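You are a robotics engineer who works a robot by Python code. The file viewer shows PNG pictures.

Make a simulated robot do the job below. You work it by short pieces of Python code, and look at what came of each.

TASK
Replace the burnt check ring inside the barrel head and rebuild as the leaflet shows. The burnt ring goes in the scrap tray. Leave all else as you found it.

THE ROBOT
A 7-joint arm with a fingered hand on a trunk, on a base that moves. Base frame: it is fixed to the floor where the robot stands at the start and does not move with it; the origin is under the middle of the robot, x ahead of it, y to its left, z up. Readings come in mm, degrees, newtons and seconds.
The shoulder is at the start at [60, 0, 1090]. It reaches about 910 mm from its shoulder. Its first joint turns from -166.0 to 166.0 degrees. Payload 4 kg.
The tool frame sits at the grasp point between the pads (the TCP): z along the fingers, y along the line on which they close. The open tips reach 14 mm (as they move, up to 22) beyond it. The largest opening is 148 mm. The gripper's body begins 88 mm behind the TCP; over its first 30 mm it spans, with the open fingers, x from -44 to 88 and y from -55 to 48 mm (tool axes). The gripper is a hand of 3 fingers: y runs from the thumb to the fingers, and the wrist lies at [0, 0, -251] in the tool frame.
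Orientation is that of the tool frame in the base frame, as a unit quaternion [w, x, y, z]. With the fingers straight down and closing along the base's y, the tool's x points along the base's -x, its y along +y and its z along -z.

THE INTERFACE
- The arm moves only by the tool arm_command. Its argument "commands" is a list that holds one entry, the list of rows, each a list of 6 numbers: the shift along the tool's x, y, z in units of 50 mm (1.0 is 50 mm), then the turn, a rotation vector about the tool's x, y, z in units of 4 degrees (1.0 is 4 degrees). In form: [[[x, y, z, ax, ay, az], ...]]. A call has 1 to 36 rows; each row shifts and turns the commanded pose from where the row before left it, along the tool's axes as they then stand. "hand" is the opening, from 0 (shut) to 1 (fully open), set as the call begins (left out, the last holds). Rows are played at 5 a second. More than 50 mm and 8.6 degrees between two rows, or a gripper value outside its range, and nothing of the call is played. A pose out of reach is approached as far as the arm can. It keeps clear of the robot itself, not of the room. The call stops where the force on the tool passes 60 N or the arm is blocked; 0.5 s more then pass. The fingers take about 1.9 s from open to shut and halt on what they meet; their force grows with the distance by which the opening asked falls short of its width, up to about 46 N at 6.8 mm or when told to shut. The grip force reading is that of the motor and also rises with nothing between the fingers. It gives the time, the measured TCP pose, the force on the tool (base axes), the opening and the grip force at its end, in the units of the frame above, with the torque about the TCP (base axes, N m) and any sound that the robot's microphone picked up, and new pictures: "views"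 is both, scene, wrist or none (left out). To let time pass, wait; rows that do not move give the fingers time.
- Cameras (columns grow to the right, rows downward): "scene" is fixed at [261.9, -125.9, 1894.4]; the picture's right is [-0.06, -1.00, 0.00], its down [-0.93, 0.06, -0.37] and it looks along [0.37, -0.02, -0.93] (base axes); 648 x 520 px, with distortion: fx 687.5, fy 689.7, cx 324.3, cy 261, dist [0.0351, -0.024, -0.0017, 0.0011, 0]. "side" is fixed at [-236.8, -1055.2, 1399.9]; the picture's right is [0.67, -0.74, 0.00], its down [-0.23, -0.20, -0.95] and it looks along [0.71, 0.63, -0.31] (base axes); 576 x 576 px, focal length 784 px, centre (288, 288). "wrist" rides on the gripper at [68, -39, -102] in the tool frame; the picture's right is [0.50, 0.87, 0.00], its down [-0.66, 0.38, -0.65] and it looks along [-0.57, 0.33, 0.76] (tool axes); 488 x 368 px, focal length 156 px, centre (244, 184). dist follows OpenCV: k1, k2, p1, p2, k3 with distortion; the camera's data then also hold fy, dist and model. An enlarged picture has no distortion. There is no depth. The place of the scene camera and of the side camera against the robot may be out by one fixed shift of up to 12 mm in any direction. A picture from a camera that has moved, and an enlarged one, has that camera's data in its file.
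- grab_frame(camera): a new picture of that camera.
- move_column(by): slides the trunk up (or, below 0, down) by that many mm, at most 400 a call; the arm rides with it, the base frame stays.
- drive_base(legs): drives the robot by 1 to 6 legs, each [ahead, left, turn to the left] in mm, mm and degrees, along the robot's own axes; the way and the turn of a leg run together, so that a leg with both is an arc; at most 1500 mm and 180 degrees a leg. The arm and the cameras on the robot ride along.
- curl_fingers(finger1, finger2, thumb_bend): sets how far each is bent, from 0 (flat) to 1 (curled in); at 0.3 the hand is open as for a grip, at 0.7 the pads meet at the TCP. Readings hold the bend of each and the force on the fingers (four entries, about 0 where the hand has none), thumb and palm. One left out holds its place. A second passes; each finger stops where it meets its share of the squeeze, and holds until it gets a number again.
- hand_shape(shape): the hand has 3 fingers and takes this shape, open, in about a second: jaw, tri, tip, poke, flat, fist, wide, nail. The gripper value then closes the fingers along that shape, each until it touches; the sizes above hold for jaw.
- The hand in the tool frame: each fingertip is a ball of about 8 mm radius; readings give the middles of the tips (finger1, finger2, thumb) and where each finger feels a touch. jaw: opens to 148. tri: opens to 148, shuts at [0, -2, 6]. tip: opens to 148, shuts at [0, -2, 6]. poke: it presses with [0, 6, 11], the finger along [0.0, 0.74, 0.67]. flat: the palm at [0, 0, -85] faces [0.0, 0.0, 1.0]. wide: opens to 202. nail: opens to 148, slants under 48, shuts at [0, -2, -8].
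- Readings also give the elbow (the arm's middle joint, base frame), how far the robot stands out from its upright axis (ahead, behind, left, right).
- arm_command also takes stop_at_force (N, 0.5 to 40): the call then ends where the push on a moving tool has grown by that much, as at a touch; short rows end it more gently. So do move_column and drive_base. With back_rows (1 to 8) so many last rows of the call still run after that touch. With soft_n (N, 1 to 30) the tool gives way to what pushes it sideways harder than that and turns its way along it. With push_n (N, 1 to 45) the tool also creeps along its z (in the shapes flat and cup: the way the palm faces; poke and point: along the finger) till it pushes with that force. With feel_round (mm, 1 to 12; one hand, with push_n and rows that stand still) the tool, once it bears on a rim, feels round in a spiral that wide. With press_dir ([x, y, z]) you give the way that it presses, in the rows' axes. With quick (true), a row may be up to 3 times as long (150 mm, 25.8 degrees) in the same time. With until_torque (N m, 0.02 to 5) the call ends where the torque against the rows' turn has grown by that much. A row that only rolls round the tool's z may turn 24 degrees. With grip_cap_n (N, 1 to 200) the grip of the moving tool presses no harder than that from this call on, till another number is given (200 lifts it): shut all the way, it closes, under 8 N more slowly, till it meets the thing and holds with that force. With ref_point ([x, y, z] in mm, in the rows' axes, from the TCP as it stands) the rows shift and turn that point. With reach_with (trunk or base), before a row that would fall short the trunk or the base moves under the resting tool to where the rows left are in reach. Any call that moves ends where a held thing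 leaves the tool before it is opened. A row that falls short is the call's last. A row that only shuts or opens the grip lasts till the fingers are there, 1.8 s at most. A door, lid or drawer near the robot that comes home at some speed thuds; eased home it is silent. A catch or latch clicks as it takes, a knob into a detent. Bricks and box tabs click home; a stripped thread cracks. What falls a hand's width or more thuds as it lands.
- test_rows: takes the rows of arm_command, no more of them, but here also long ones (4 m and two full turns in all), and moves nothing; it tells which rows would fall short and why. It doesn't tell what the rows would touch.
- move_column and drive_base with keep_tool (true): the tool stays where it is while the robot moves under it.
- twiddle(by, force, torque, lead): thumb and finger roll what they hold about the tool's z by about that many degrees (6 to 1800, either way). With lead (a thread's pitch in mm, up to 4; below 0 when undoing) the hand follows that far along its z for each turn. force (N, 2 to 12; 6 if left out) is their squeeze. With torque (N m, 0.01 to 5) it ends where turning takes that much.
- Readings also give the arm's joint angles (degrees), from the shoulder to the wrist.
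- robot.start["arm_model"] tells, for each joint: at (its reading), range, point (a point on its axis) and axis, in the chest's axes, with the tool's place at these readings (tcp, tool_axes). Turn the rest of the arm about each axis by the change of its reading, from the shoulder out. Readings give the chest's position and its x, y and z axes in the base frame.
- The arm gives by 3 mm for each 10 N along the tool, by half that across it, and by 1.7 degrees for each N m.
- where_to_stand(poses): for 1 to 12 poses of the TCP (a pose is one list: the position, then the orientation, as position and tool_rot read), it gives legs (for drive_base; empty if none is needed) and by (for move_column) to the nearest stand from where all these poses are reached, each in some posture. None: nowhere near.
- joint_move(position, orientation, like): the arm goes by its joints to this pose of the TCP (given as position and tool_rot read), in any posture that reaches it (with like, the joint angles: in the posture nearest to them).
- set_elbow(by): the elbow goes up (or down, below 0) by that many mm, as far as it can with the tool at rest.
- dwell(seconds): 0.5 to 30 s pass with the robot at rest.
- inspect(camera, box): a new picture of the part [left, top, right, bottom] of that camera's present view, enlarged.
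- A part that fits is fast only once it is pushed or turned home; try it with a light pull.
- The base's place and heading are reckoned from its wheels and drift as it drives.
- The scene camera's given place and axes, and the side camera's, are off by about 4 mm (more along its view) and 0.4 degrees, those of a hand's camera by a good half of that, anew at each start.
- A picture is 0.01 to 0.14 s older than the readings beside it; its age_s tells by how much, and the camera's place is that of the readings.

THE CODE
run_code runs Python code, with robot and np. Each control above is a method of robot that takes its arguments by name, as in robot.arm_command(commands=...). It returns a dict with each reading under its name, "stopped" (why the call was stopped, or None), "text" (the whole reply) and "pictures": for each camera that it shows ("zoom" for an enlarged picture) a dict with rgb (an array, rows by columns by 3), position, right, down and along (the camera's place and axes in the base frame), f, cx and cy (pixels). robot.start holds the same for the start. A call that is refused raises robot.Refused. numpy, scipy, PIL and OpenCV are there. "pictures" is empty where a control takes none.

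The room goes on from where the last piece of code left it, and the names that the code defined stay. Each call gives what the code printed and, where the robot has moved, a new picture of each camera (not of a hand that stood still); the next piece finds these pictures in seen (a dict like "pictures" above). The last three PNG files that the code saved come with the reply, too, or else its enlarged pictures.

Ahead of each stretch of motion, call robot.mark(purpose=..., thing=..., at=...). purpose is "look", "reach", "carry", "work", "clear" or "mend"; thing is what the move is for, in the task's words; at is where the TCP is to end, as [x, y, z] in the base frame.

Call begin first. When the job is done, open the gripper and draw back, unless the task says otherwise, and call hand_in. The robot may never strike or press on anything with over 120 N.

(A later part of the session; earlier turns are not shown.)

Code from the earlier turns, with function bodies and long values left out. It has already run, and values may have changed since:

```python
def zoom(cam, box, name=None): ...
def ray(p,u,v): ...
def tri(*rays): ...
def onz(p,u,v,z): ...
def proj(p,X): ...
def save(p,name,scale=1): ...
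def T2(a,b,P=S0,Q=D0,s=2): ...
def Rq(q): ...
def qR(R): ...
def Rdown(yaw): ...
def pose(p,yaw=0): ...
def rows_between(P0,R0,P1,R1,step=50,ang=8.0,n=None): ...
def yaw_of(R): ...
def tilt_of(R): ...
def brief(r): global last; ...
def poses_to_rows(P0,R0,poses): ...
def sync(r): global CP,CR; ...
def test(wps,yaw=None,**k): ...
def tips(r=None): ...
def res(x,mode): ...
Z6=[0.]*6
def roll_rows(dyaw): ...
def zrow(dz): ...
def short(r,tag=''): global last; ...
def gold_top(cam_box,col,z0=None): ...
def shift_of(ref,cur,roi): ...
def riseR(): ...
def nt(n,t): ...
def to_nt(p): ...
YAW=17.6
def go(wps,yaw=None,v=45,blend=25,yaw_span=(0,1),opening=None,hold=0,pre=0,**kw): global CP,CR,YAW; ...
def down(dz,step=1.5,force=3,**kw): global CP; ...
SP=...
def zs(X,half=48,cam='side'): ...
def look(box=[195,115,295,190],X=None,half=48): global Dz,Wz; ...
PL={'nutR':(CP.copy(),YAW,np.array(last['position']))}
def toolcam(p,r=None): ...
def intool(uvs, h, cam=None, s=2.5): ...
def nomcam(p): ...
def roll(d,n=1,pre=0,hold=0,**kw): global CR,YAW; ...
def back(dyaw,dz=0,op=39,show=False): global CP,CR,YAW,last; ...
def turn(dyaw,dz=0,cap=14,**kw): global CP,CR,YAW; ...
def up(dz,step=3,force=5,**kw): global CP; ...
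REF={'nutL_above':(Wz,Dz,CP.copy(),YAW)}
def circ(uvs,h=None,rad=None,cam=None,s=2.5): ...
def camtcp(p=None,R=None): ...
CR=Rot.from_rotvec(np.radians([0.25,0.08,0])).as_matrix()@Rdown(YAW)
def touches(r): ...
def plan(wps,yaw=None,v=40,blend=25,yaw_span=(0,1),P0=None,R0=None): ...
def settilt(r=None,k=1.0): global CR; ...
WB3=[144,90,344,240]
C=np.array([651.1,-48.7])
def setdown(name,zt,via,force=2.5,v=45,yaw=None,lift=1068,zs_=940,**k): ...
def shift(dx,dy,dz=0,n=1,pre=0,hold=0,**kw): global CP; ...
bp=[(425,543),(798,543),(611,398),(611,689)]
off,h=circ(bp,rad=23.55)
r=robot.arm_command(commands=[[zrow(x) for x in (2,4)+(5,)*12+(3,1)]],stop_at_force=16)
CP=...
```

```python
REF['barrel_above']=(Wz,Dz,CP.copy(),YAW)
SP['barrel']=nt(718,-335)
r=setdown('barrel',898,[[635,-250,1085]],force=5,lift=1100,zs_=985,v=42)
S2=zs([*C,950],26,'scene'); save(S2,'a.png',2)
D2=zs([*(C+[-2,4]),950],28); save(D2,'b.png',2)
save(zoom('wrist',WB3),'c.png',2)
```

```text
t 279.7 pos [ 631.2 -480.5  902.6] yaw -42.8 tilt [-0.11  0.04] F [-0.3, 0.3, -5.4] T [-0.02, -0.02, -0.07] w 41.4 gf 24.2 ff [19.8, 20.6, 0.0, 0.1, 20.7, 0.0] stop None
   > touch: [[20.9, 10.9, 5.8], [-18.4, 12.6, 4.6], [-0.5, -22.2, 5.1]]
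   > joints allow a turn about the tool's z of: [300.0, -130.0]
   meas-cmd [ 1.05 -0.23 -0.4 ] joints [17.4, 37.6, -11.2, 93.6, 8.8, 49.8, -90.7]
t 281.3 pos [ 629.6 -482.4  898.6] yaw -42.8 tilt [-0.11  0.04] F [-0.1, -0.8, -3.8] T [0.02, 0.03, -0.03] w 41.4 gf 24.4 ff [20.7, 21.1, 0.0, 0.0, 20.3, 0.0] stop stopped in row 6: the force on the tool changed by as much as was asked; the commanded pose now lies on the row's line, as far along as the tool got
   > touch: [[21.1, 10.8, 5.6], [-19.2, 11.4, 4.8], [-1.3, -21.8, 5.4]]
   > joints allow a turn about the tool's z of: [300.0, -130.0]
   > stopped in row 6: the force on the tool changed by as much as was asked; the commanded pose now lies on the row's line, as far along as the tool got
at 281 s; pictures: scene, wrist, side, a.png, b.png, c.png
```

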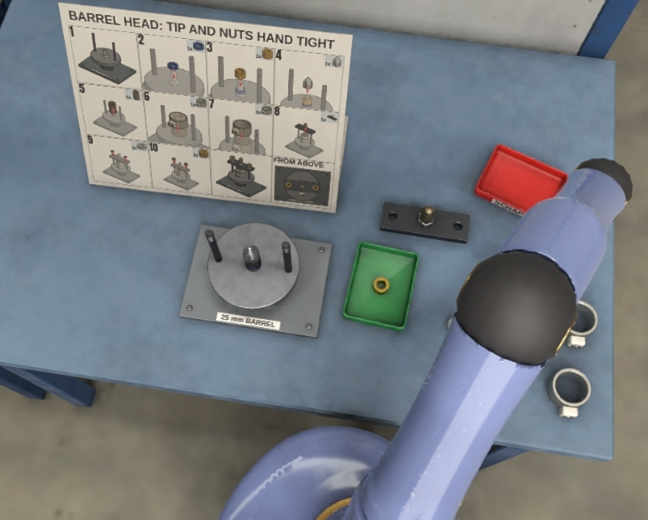

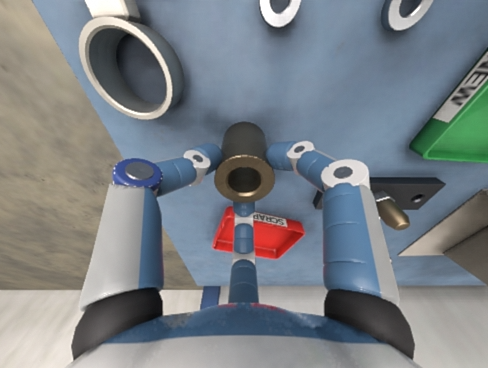

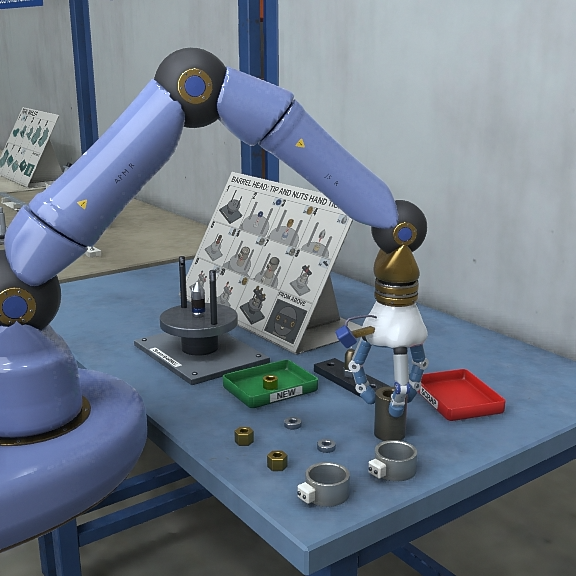

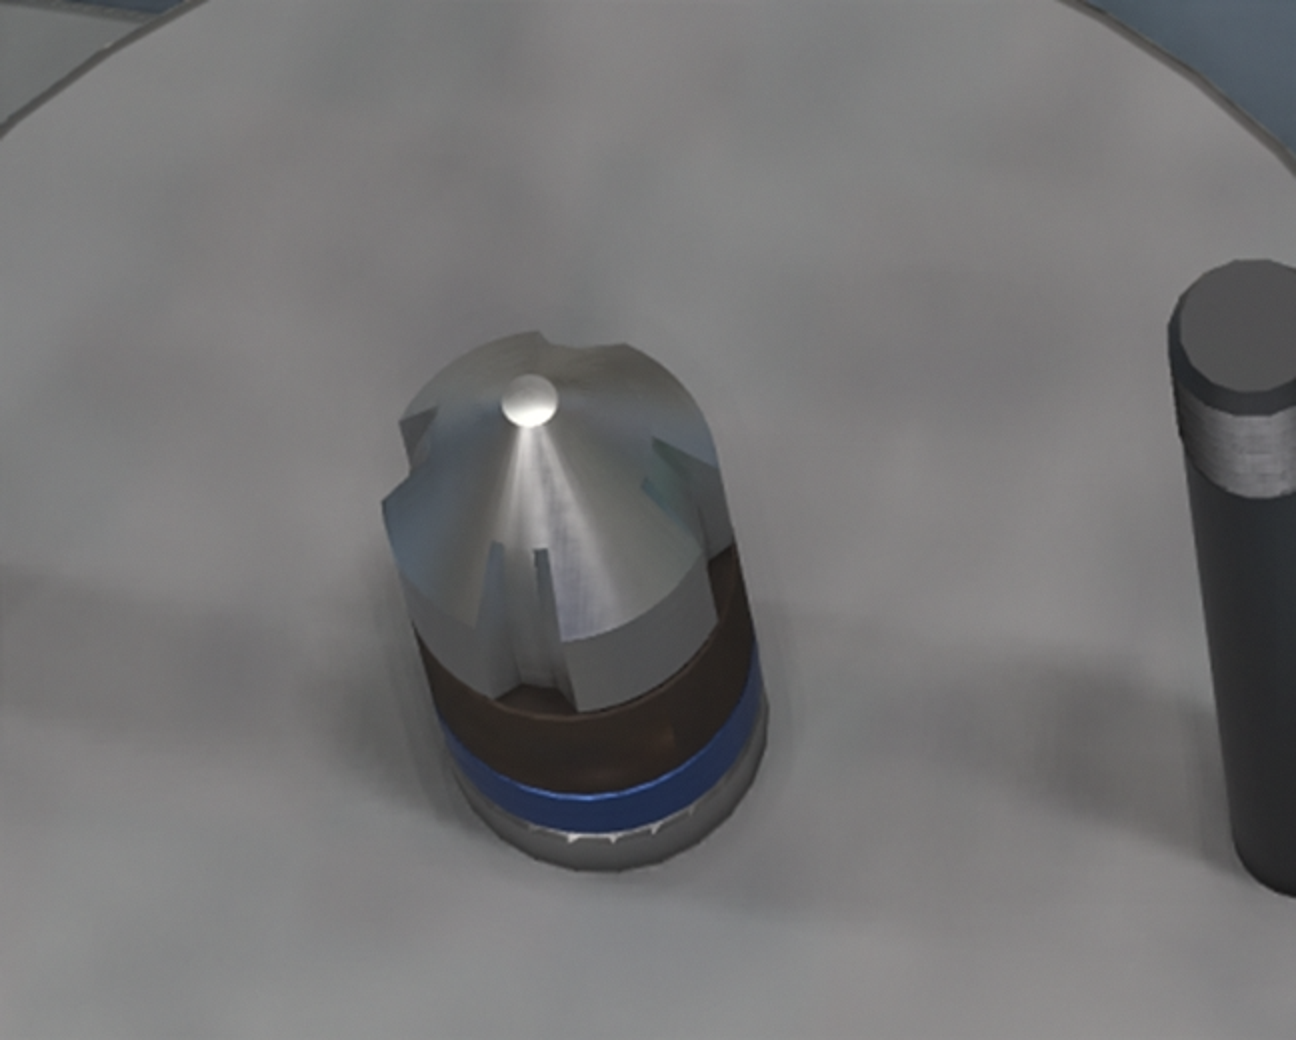

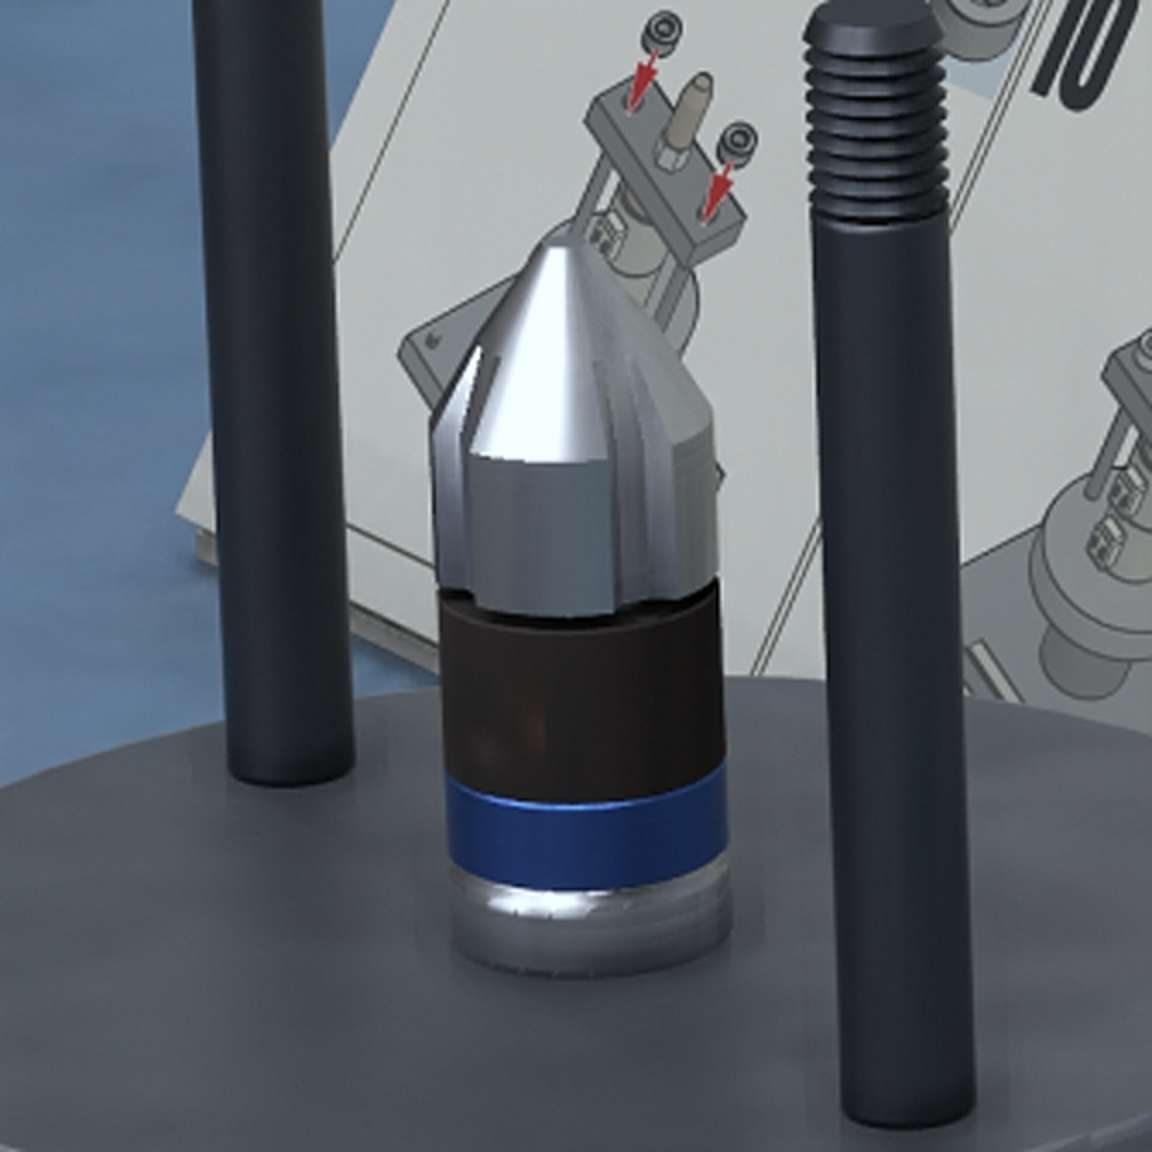

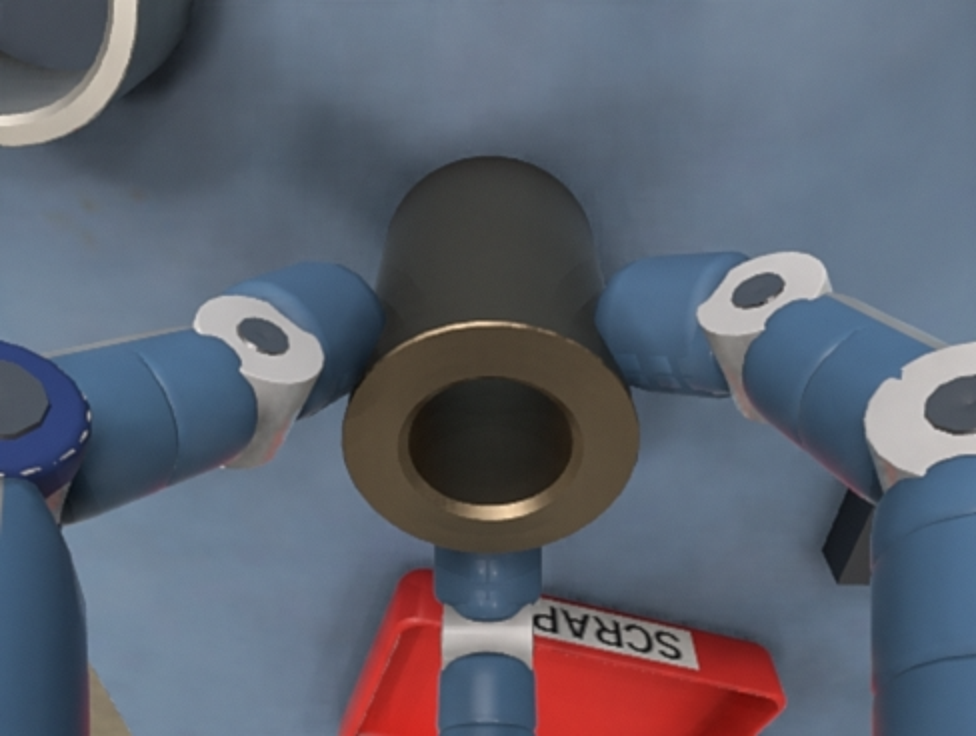

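```python
CP=np.array([630.0,-481.0,899.3]); PL['barrel']=(CP.copy(),YAW,PL['barrel'][2])
robot.mark(purpose='reach',thing='screw tip',at=[*C,964])
r=go([[CP[0],CP[1],975],[645,-170,1060],[*C,1055]],-102.6,opening=67,pre=1,blend=35,v=48,yaw_span=(0.15,0.95))
r=robot.hand_shape(shape='flat'); short(r); print(r['fingertips'],r['bend'])
look(WB3,X=[*C,1060],half=64)
```

```text
t 286.0 pos [ 653.   -47.8 1054.5] yaw -102.7 tilt [-0.04 -0.32] F [-0.7, 0.0, -0.2] T [0.0, 0.0, 0.0] w 68.0 gf 0.1 ff [0.0, 0.1, 0.0, 0.0, 0.0, 0.0] stop None
   > joints allow a turn about the tool's z of: [150.0, -210.0]
   meas-cmd [ 1.9  0.9 -0.5] joints [-33.2, 16.8, -5.2, 96.9, 1.4, 66.4, 29.0]
 t 286.9 [ 653.1  -48.2 1054.6] yaw -102.7 F [-0.3, 0.2, 0.1] T [-0.03, 0.0, 0.0] w 142.4 gf 0.1 ff [0.0, 0.0, 0.0, 0.0, 0.0, 0.1]  
[[16.3, 14.0, 15.6], [-18.0, 9.0, 15.0], [-0.4, 30.0, -8.5]] [0.59, 0.59, 0.78]
at 287 s; pictures: scene, wrist, side, a.png, b.png
```

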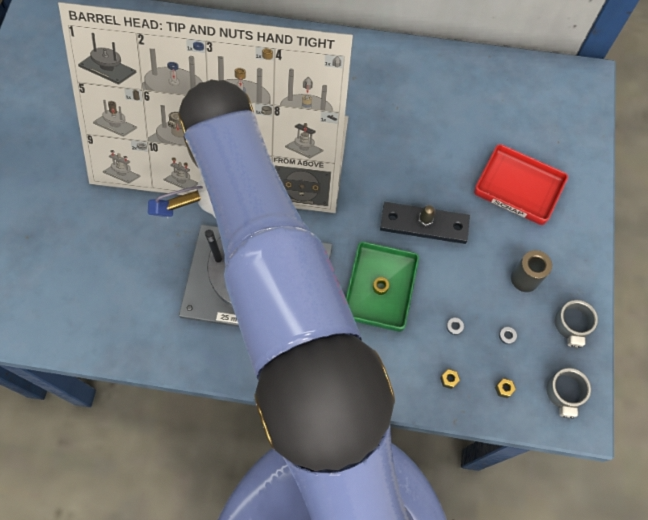

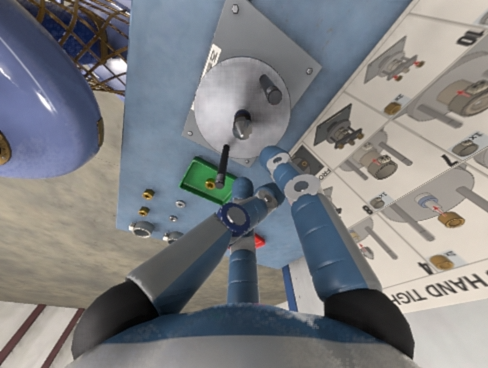

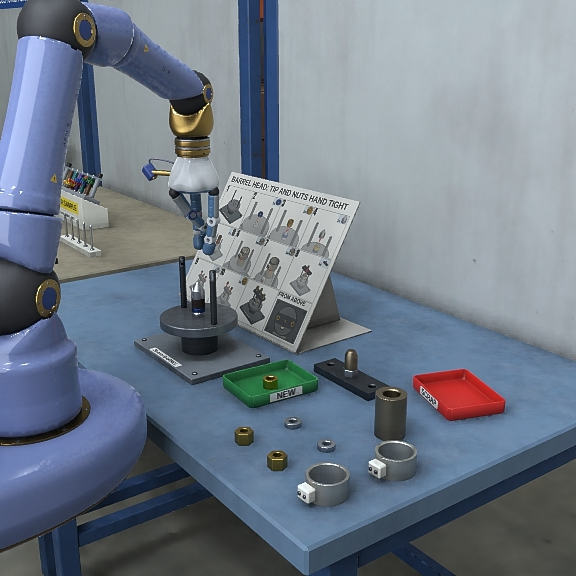

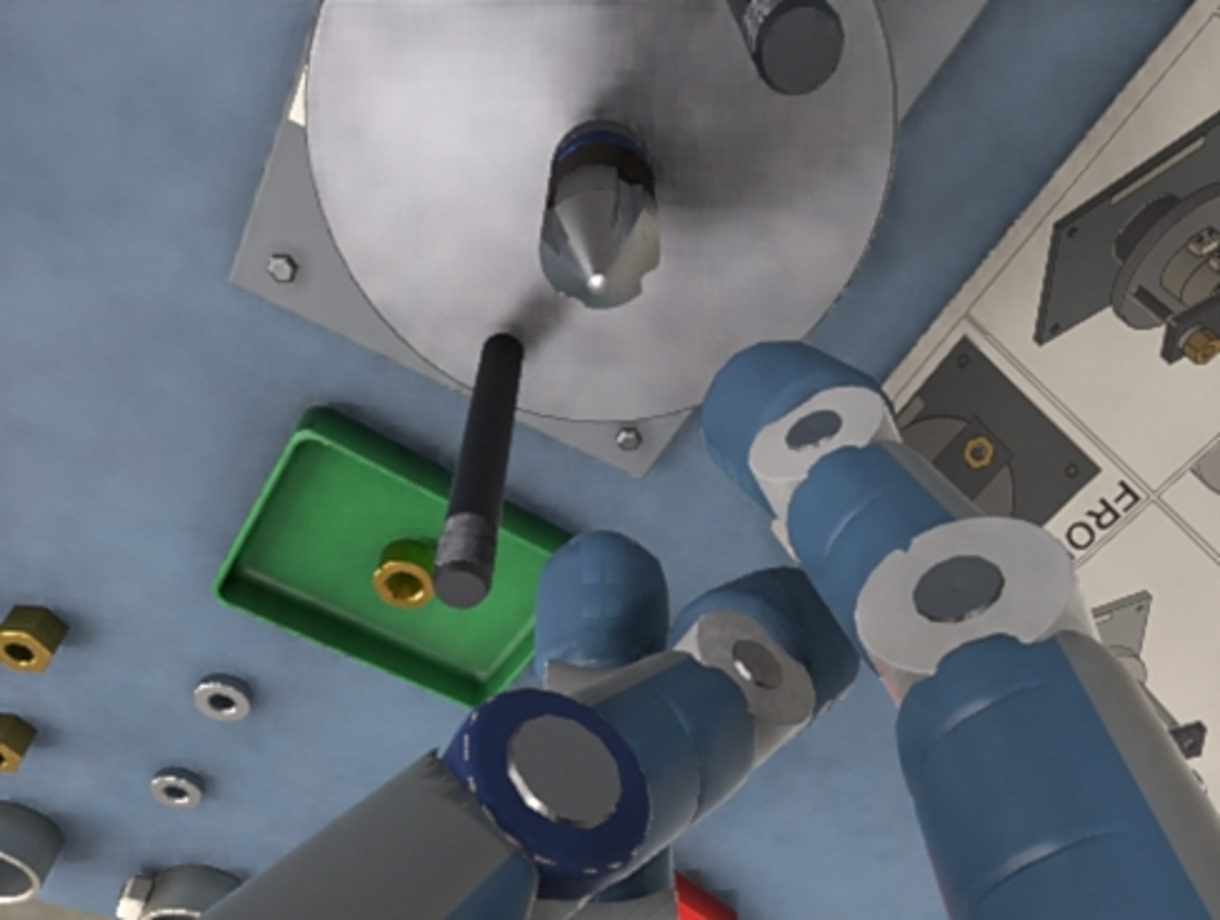

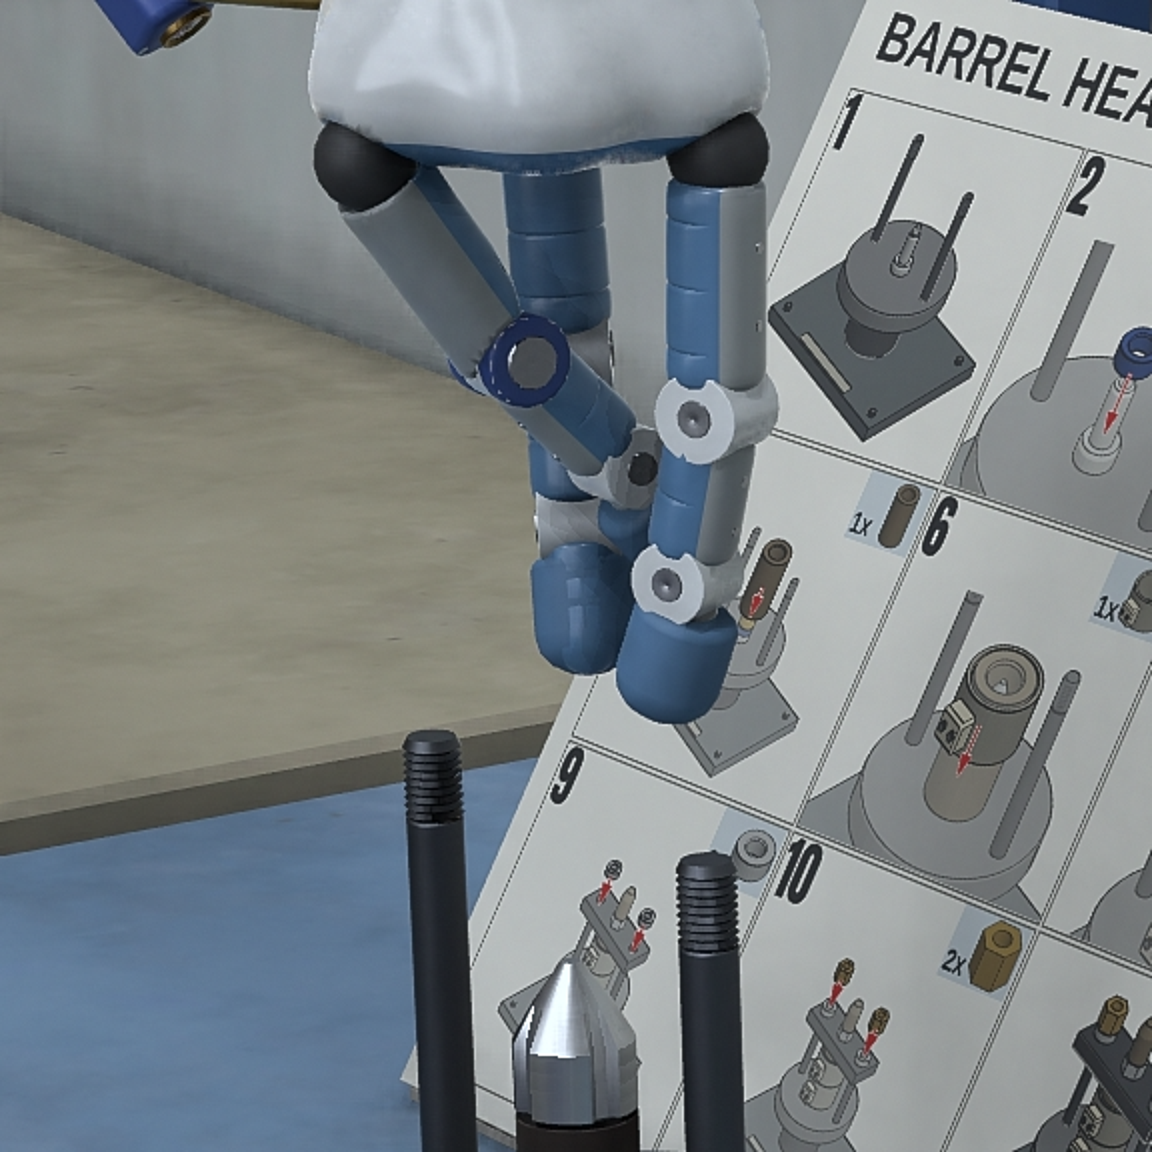

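```python
r=robot.curl_fingers(finger1=0,finger2=0,thumb_bend=0.55); short(r); print(r['fingertips'],r['bend'],r['shape'])
look(WB3,X=[*C,1060],half=80)
```

```text
t 288.2 [ 653.1  -48.2 1054.6] yaw -102.7 F [0.2, 0.2, 0.8] T [0.0, -0.01, -0.02] w 55.3 gf 0.1 ff [0.0, 0.1, 0.1, 0.0, 0.0, 0.0]  
[[58.6, 34.1, 12.2], [-57.1, 33.1, 12.5], [-0.1, -4.2, 9.5]] [0.36, 0.38, 0.3] fingers
at 288 s; pictures: scene, wrist, side, a.png, b.png
```

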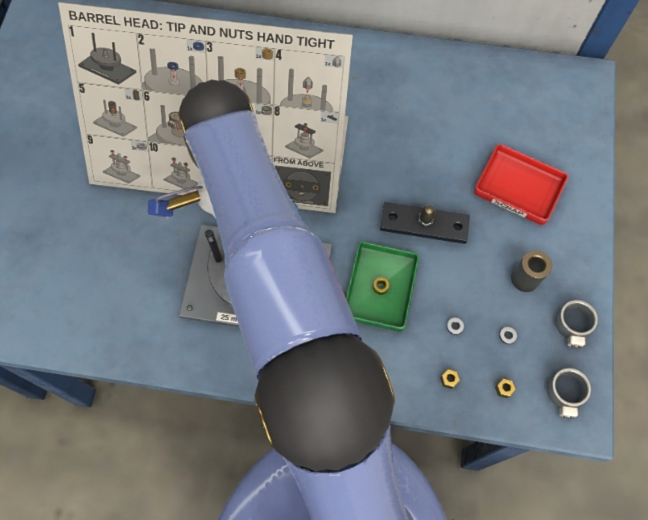

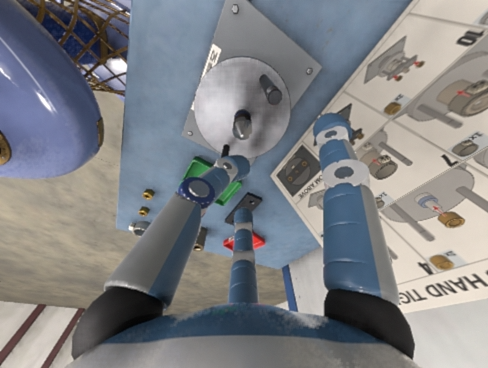

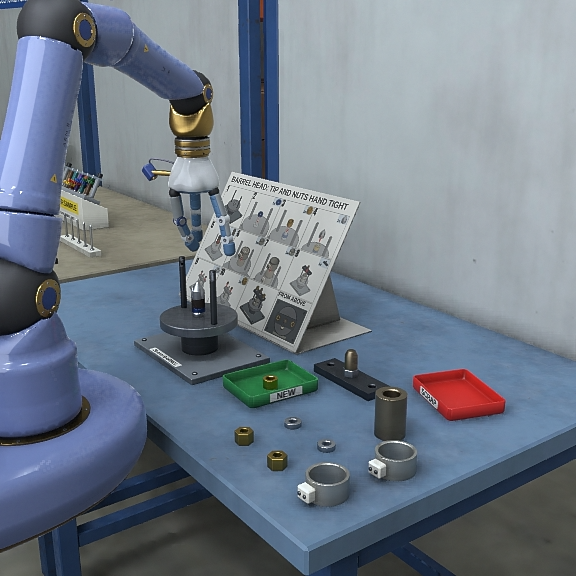

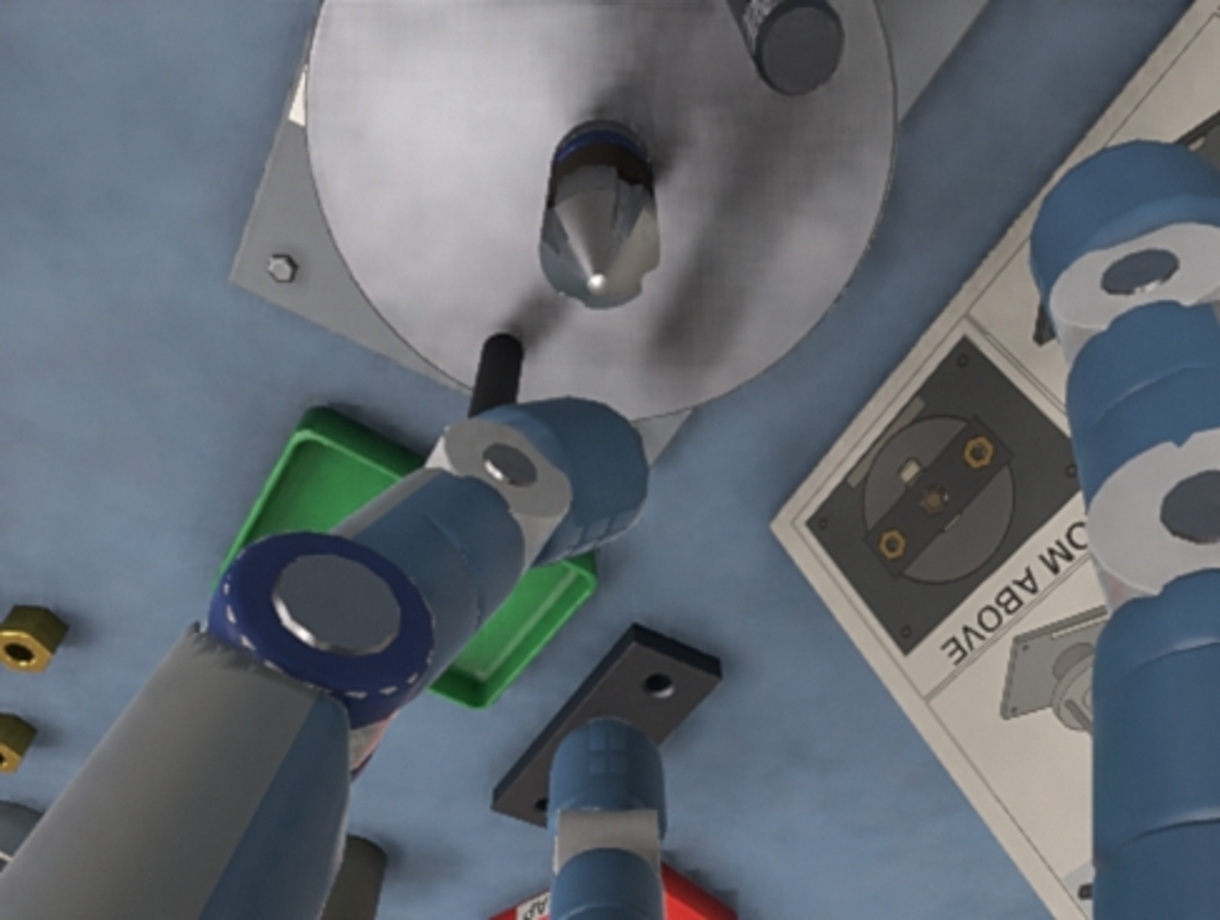

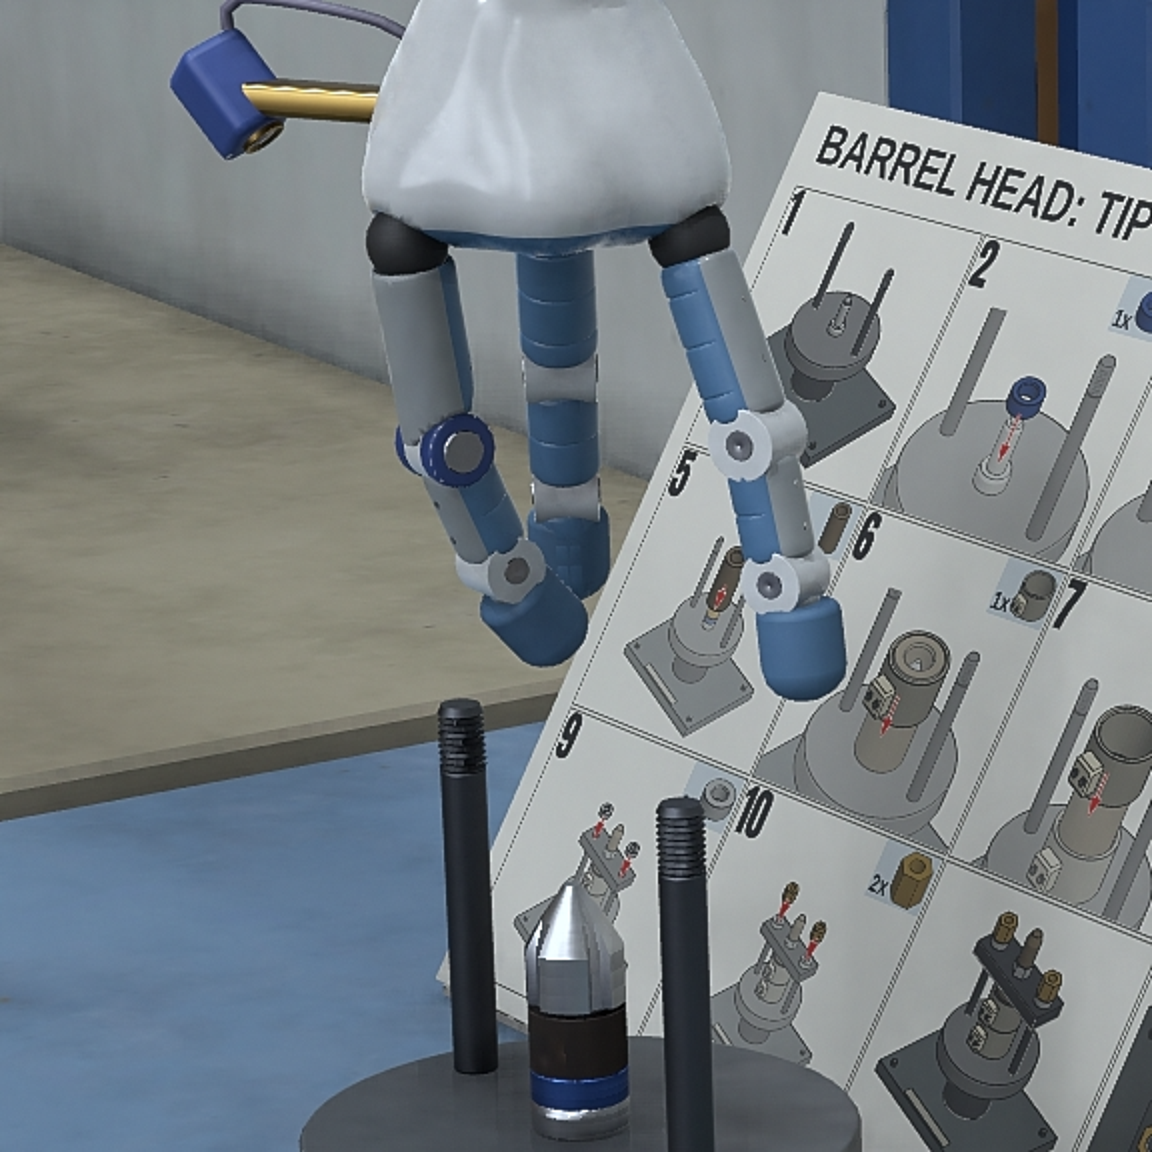

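```python
r=robot.dwell(seconds=1.0); short(r); print(r['fingertips'],r['bend'],r['shape'])
look(WB3,X=[*C,1060],half=80)
```

```text
t 289.2 [ 653.1  -48.2 1054.6] yaw -102.7 F [-0.6, -0.2, 1.4] T [0.01, 0.02, -0.01] w 101.4 gf 0.1 ff [0.1, 0.0, 0.0, 0.1, 0.0, 0.0]  
[[82.5, 46.5, 1.1], [-89.3, 52.7, -5.6], [-0.6, -34.8, 8.1]] [0.18, 0.11, 0.4] fingers
at 289 s; pictures: scene, wrist, side, a.png, b.png
```

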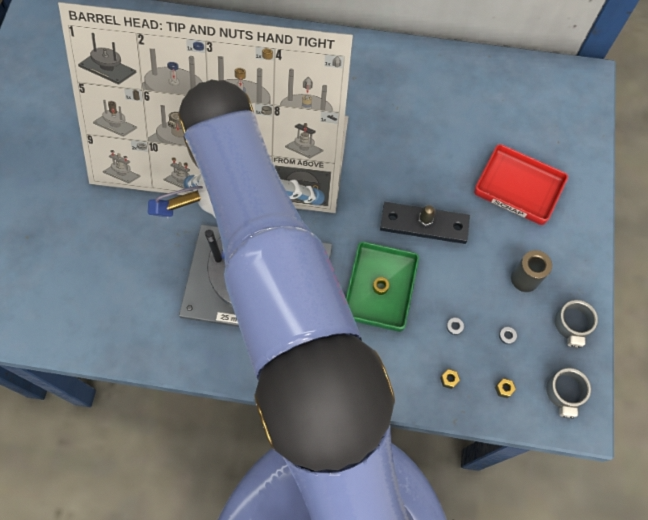

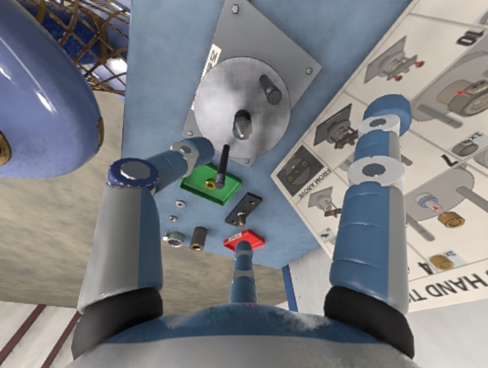

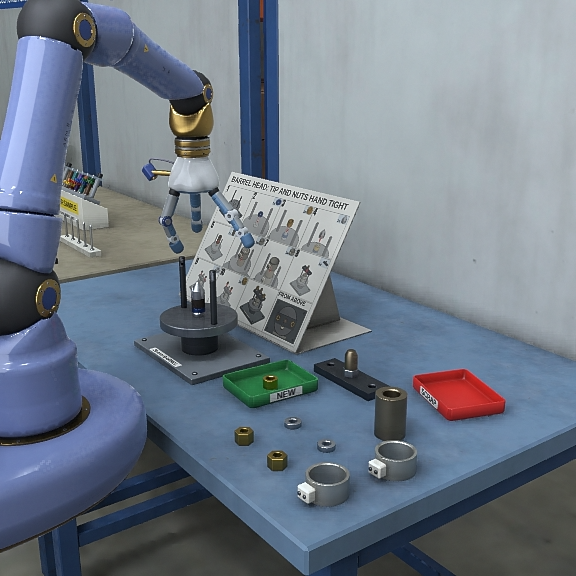

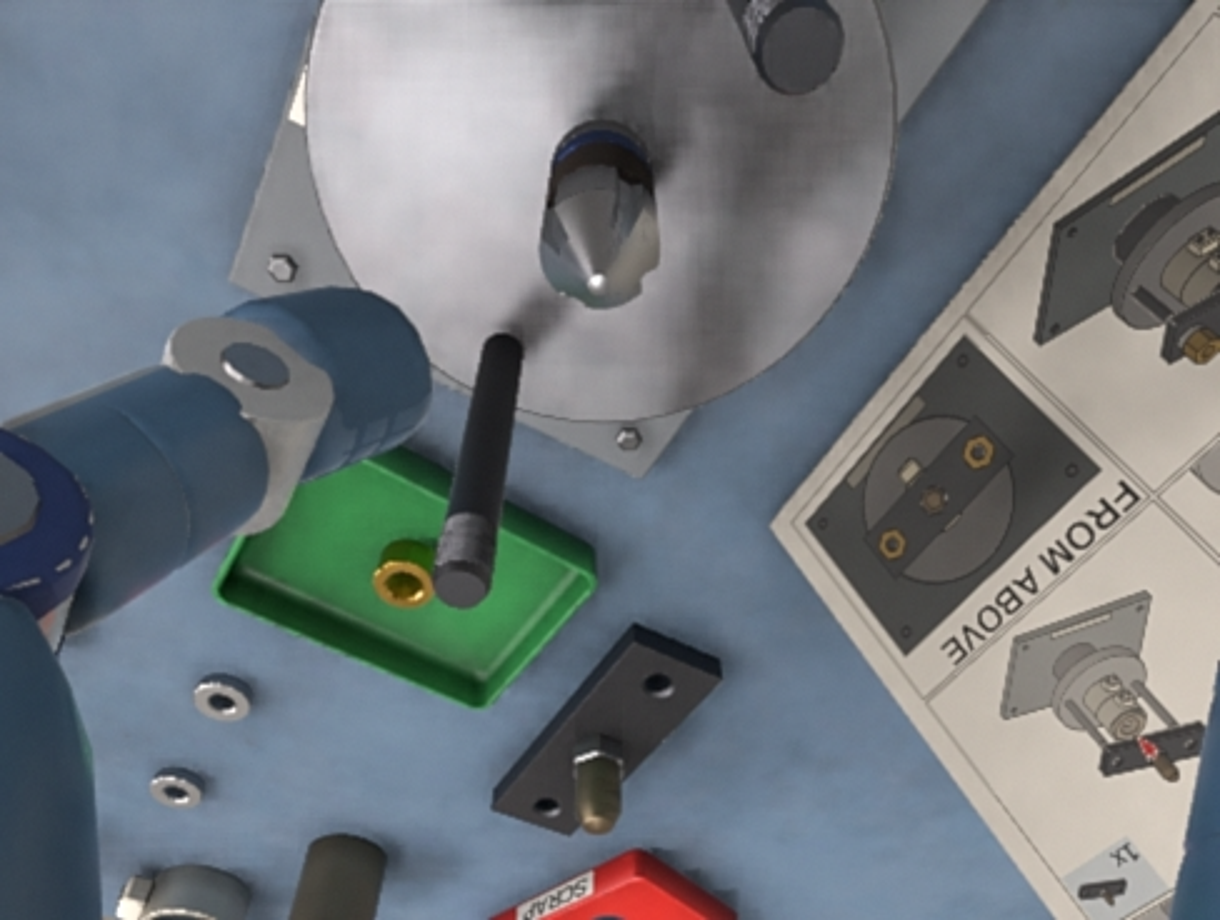

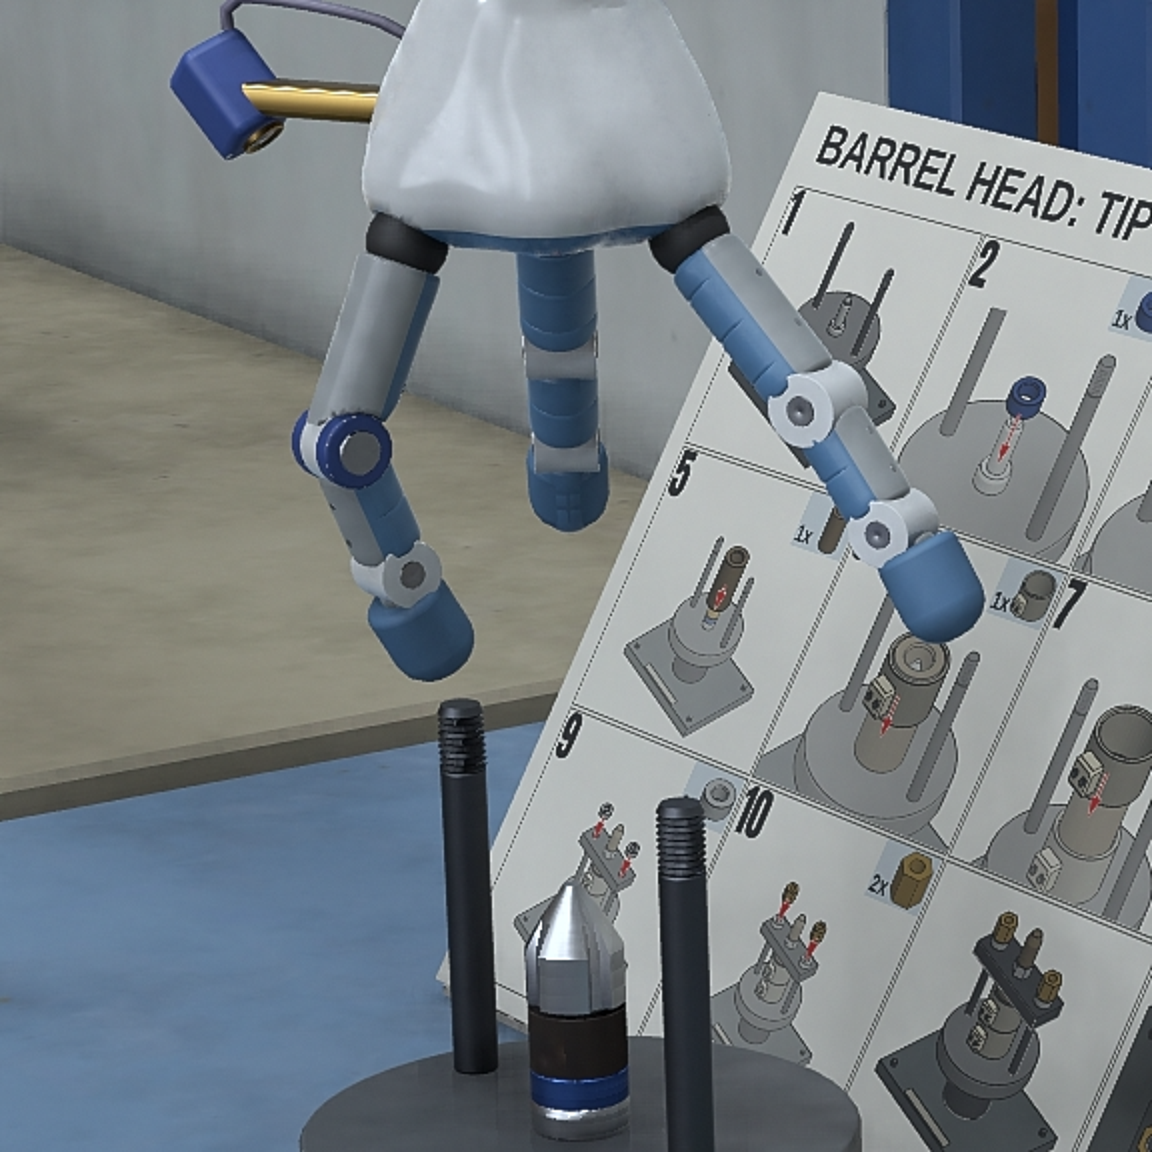

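```python
TC=nomcam(Wz)
q=intool([(598,283)],-74.6)[0]; print(q, CR@np.r_[q[:2],0], camtcp())
settilt(k=0.8)
r=go([[*C,968]],v=30); print(r['fingertips'],r['bend'],r['shape'])
look(WB3,X=[*C,985],half=64)
```

```text
[-0.6 -2.3 74.6] [-2.37 -0.08 -0.  ] [ 653.41  -46.48 1053.  ]
t 290.9 pos [655.1 -47.3 967.4] yaw -102.7 tilt [-0.02 -0.16] F [-0.9, -0.4, -0.2] T [0.0, -0.01, -0.01] w 115.2 gf 0.0 ff [0.0, 0.1, 0.1, 0.0, 0.0, 0.0] stop None
   > joints allow a turn about the tool's z of: [190.0, -250.0]
   meas-cmd [ 4.   1.4 -0.6] joints [-34.6, 23.2, -7.0, 104.5, 3.2, 52.6, 27.4]
[[98.5, 57.3, -15.0], [-96.9, 57.3, -14.1], [-0.3, -26.2, -1.9]] [0.0, 0.01, 0.4] fingers
at 291 s; pictures: scene, wrist, side, a.png, b.png
```

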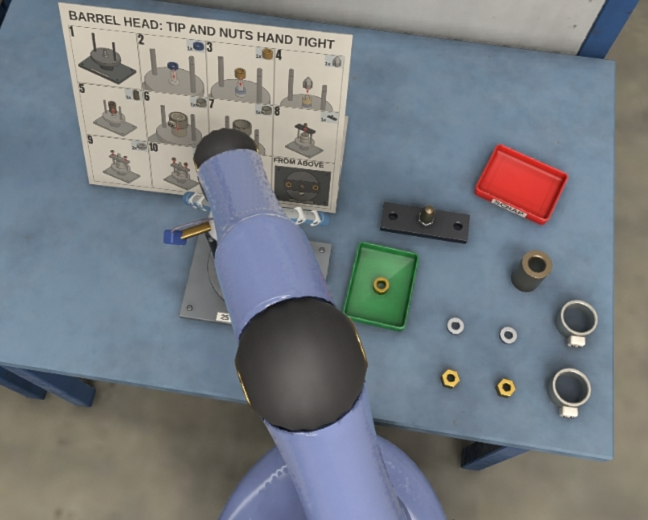

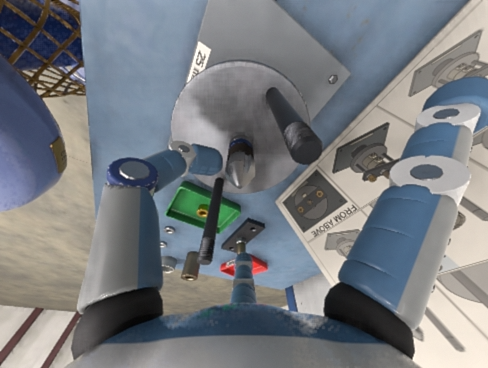

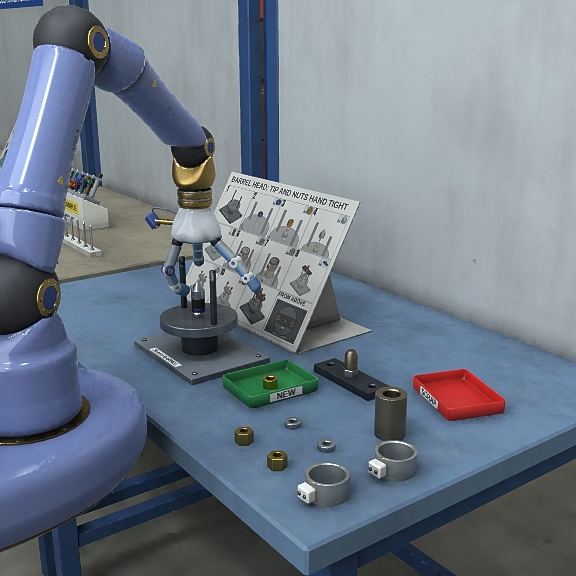

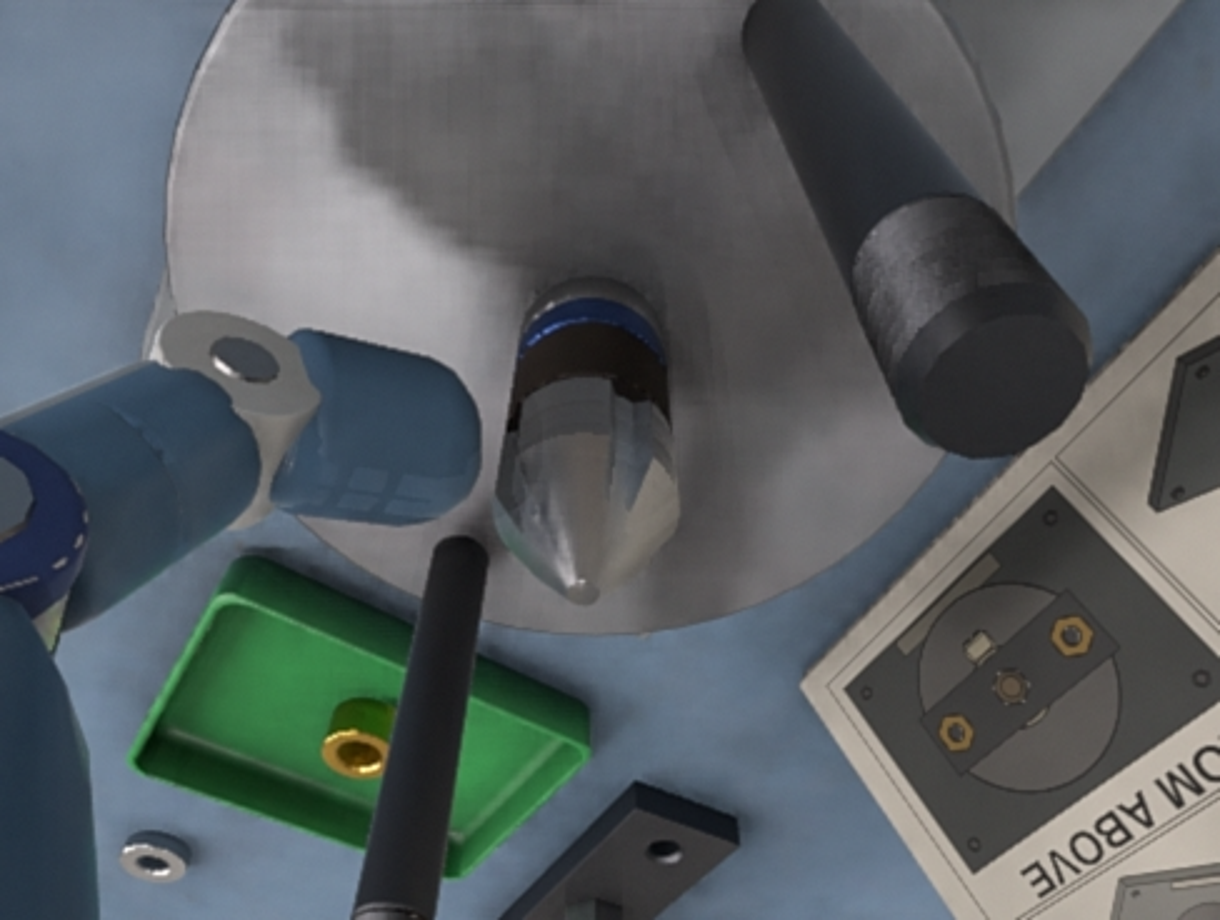

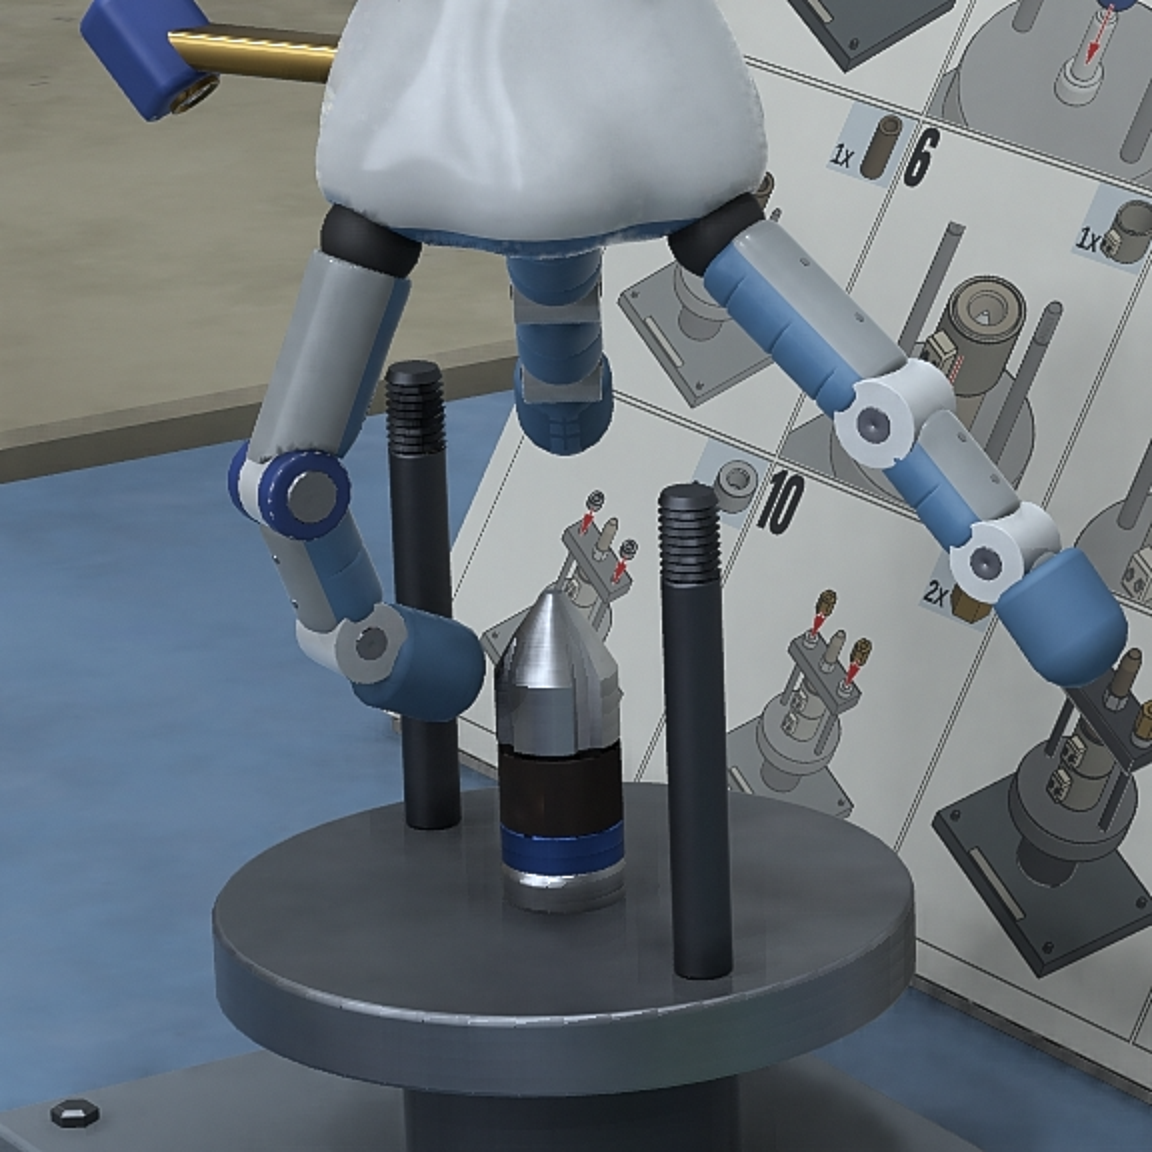

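```python
r=robot.dwell(seconds=0.6); print(r['text'])
TC=nomcam(Wz); q=intool([(582,592)],12.5)[0]; print(q, CR@np.r_[q[:2],0], camtcp())
```

```text
time_s: 291.5
position: [655.1, -47.4, 967.6]
tool_rot: [0.001, 0.781, 0.625, -0.001]
wrist_force: [-0.1, 0.3, 0.3]
mean force: [-0.09, -0.12, 0.12]
torque: [0.01, -0.01, 0.03]
width: 112.4
gripper_force: 0.0
shape: fingers
bend: [0.0, 0.01, 0.39]
finger forces: [0.0, 0.0, 0.1, 0.1, 0.0, 0.0]
fingertips: [[98.0, 57.6, -13.6], [-96.9, 57.3, -14.1], [-0.8, -25.1, -6.0]]
joint angles: [-34.6, 23.1, -7.0, 104.5, 3.2, 52.6, 27.4]
elbow: [385.8, -119.5, 1386.8]
trunk travel left (down, up): [-526.0, 64.0]
robot x, y, heading: [169.8, -168.9, -11.2]
stands out: [520.0, 343.0, 325.0, 293.0]
chest position: [172.3, -168.0, 1090.7]
chest axes: [[0.9802, -0.1979, -0.0001], [0.1979, 0.9802, -0.0001], [0.0001, 0.0001, 1.0]]
[ -3.05  -2.26 -12.5 ] [-2.87 -2.48 -0.  ] [654.21 -45.88 966.4 ]
at 292 s; pictures: scene, wrist, side
```

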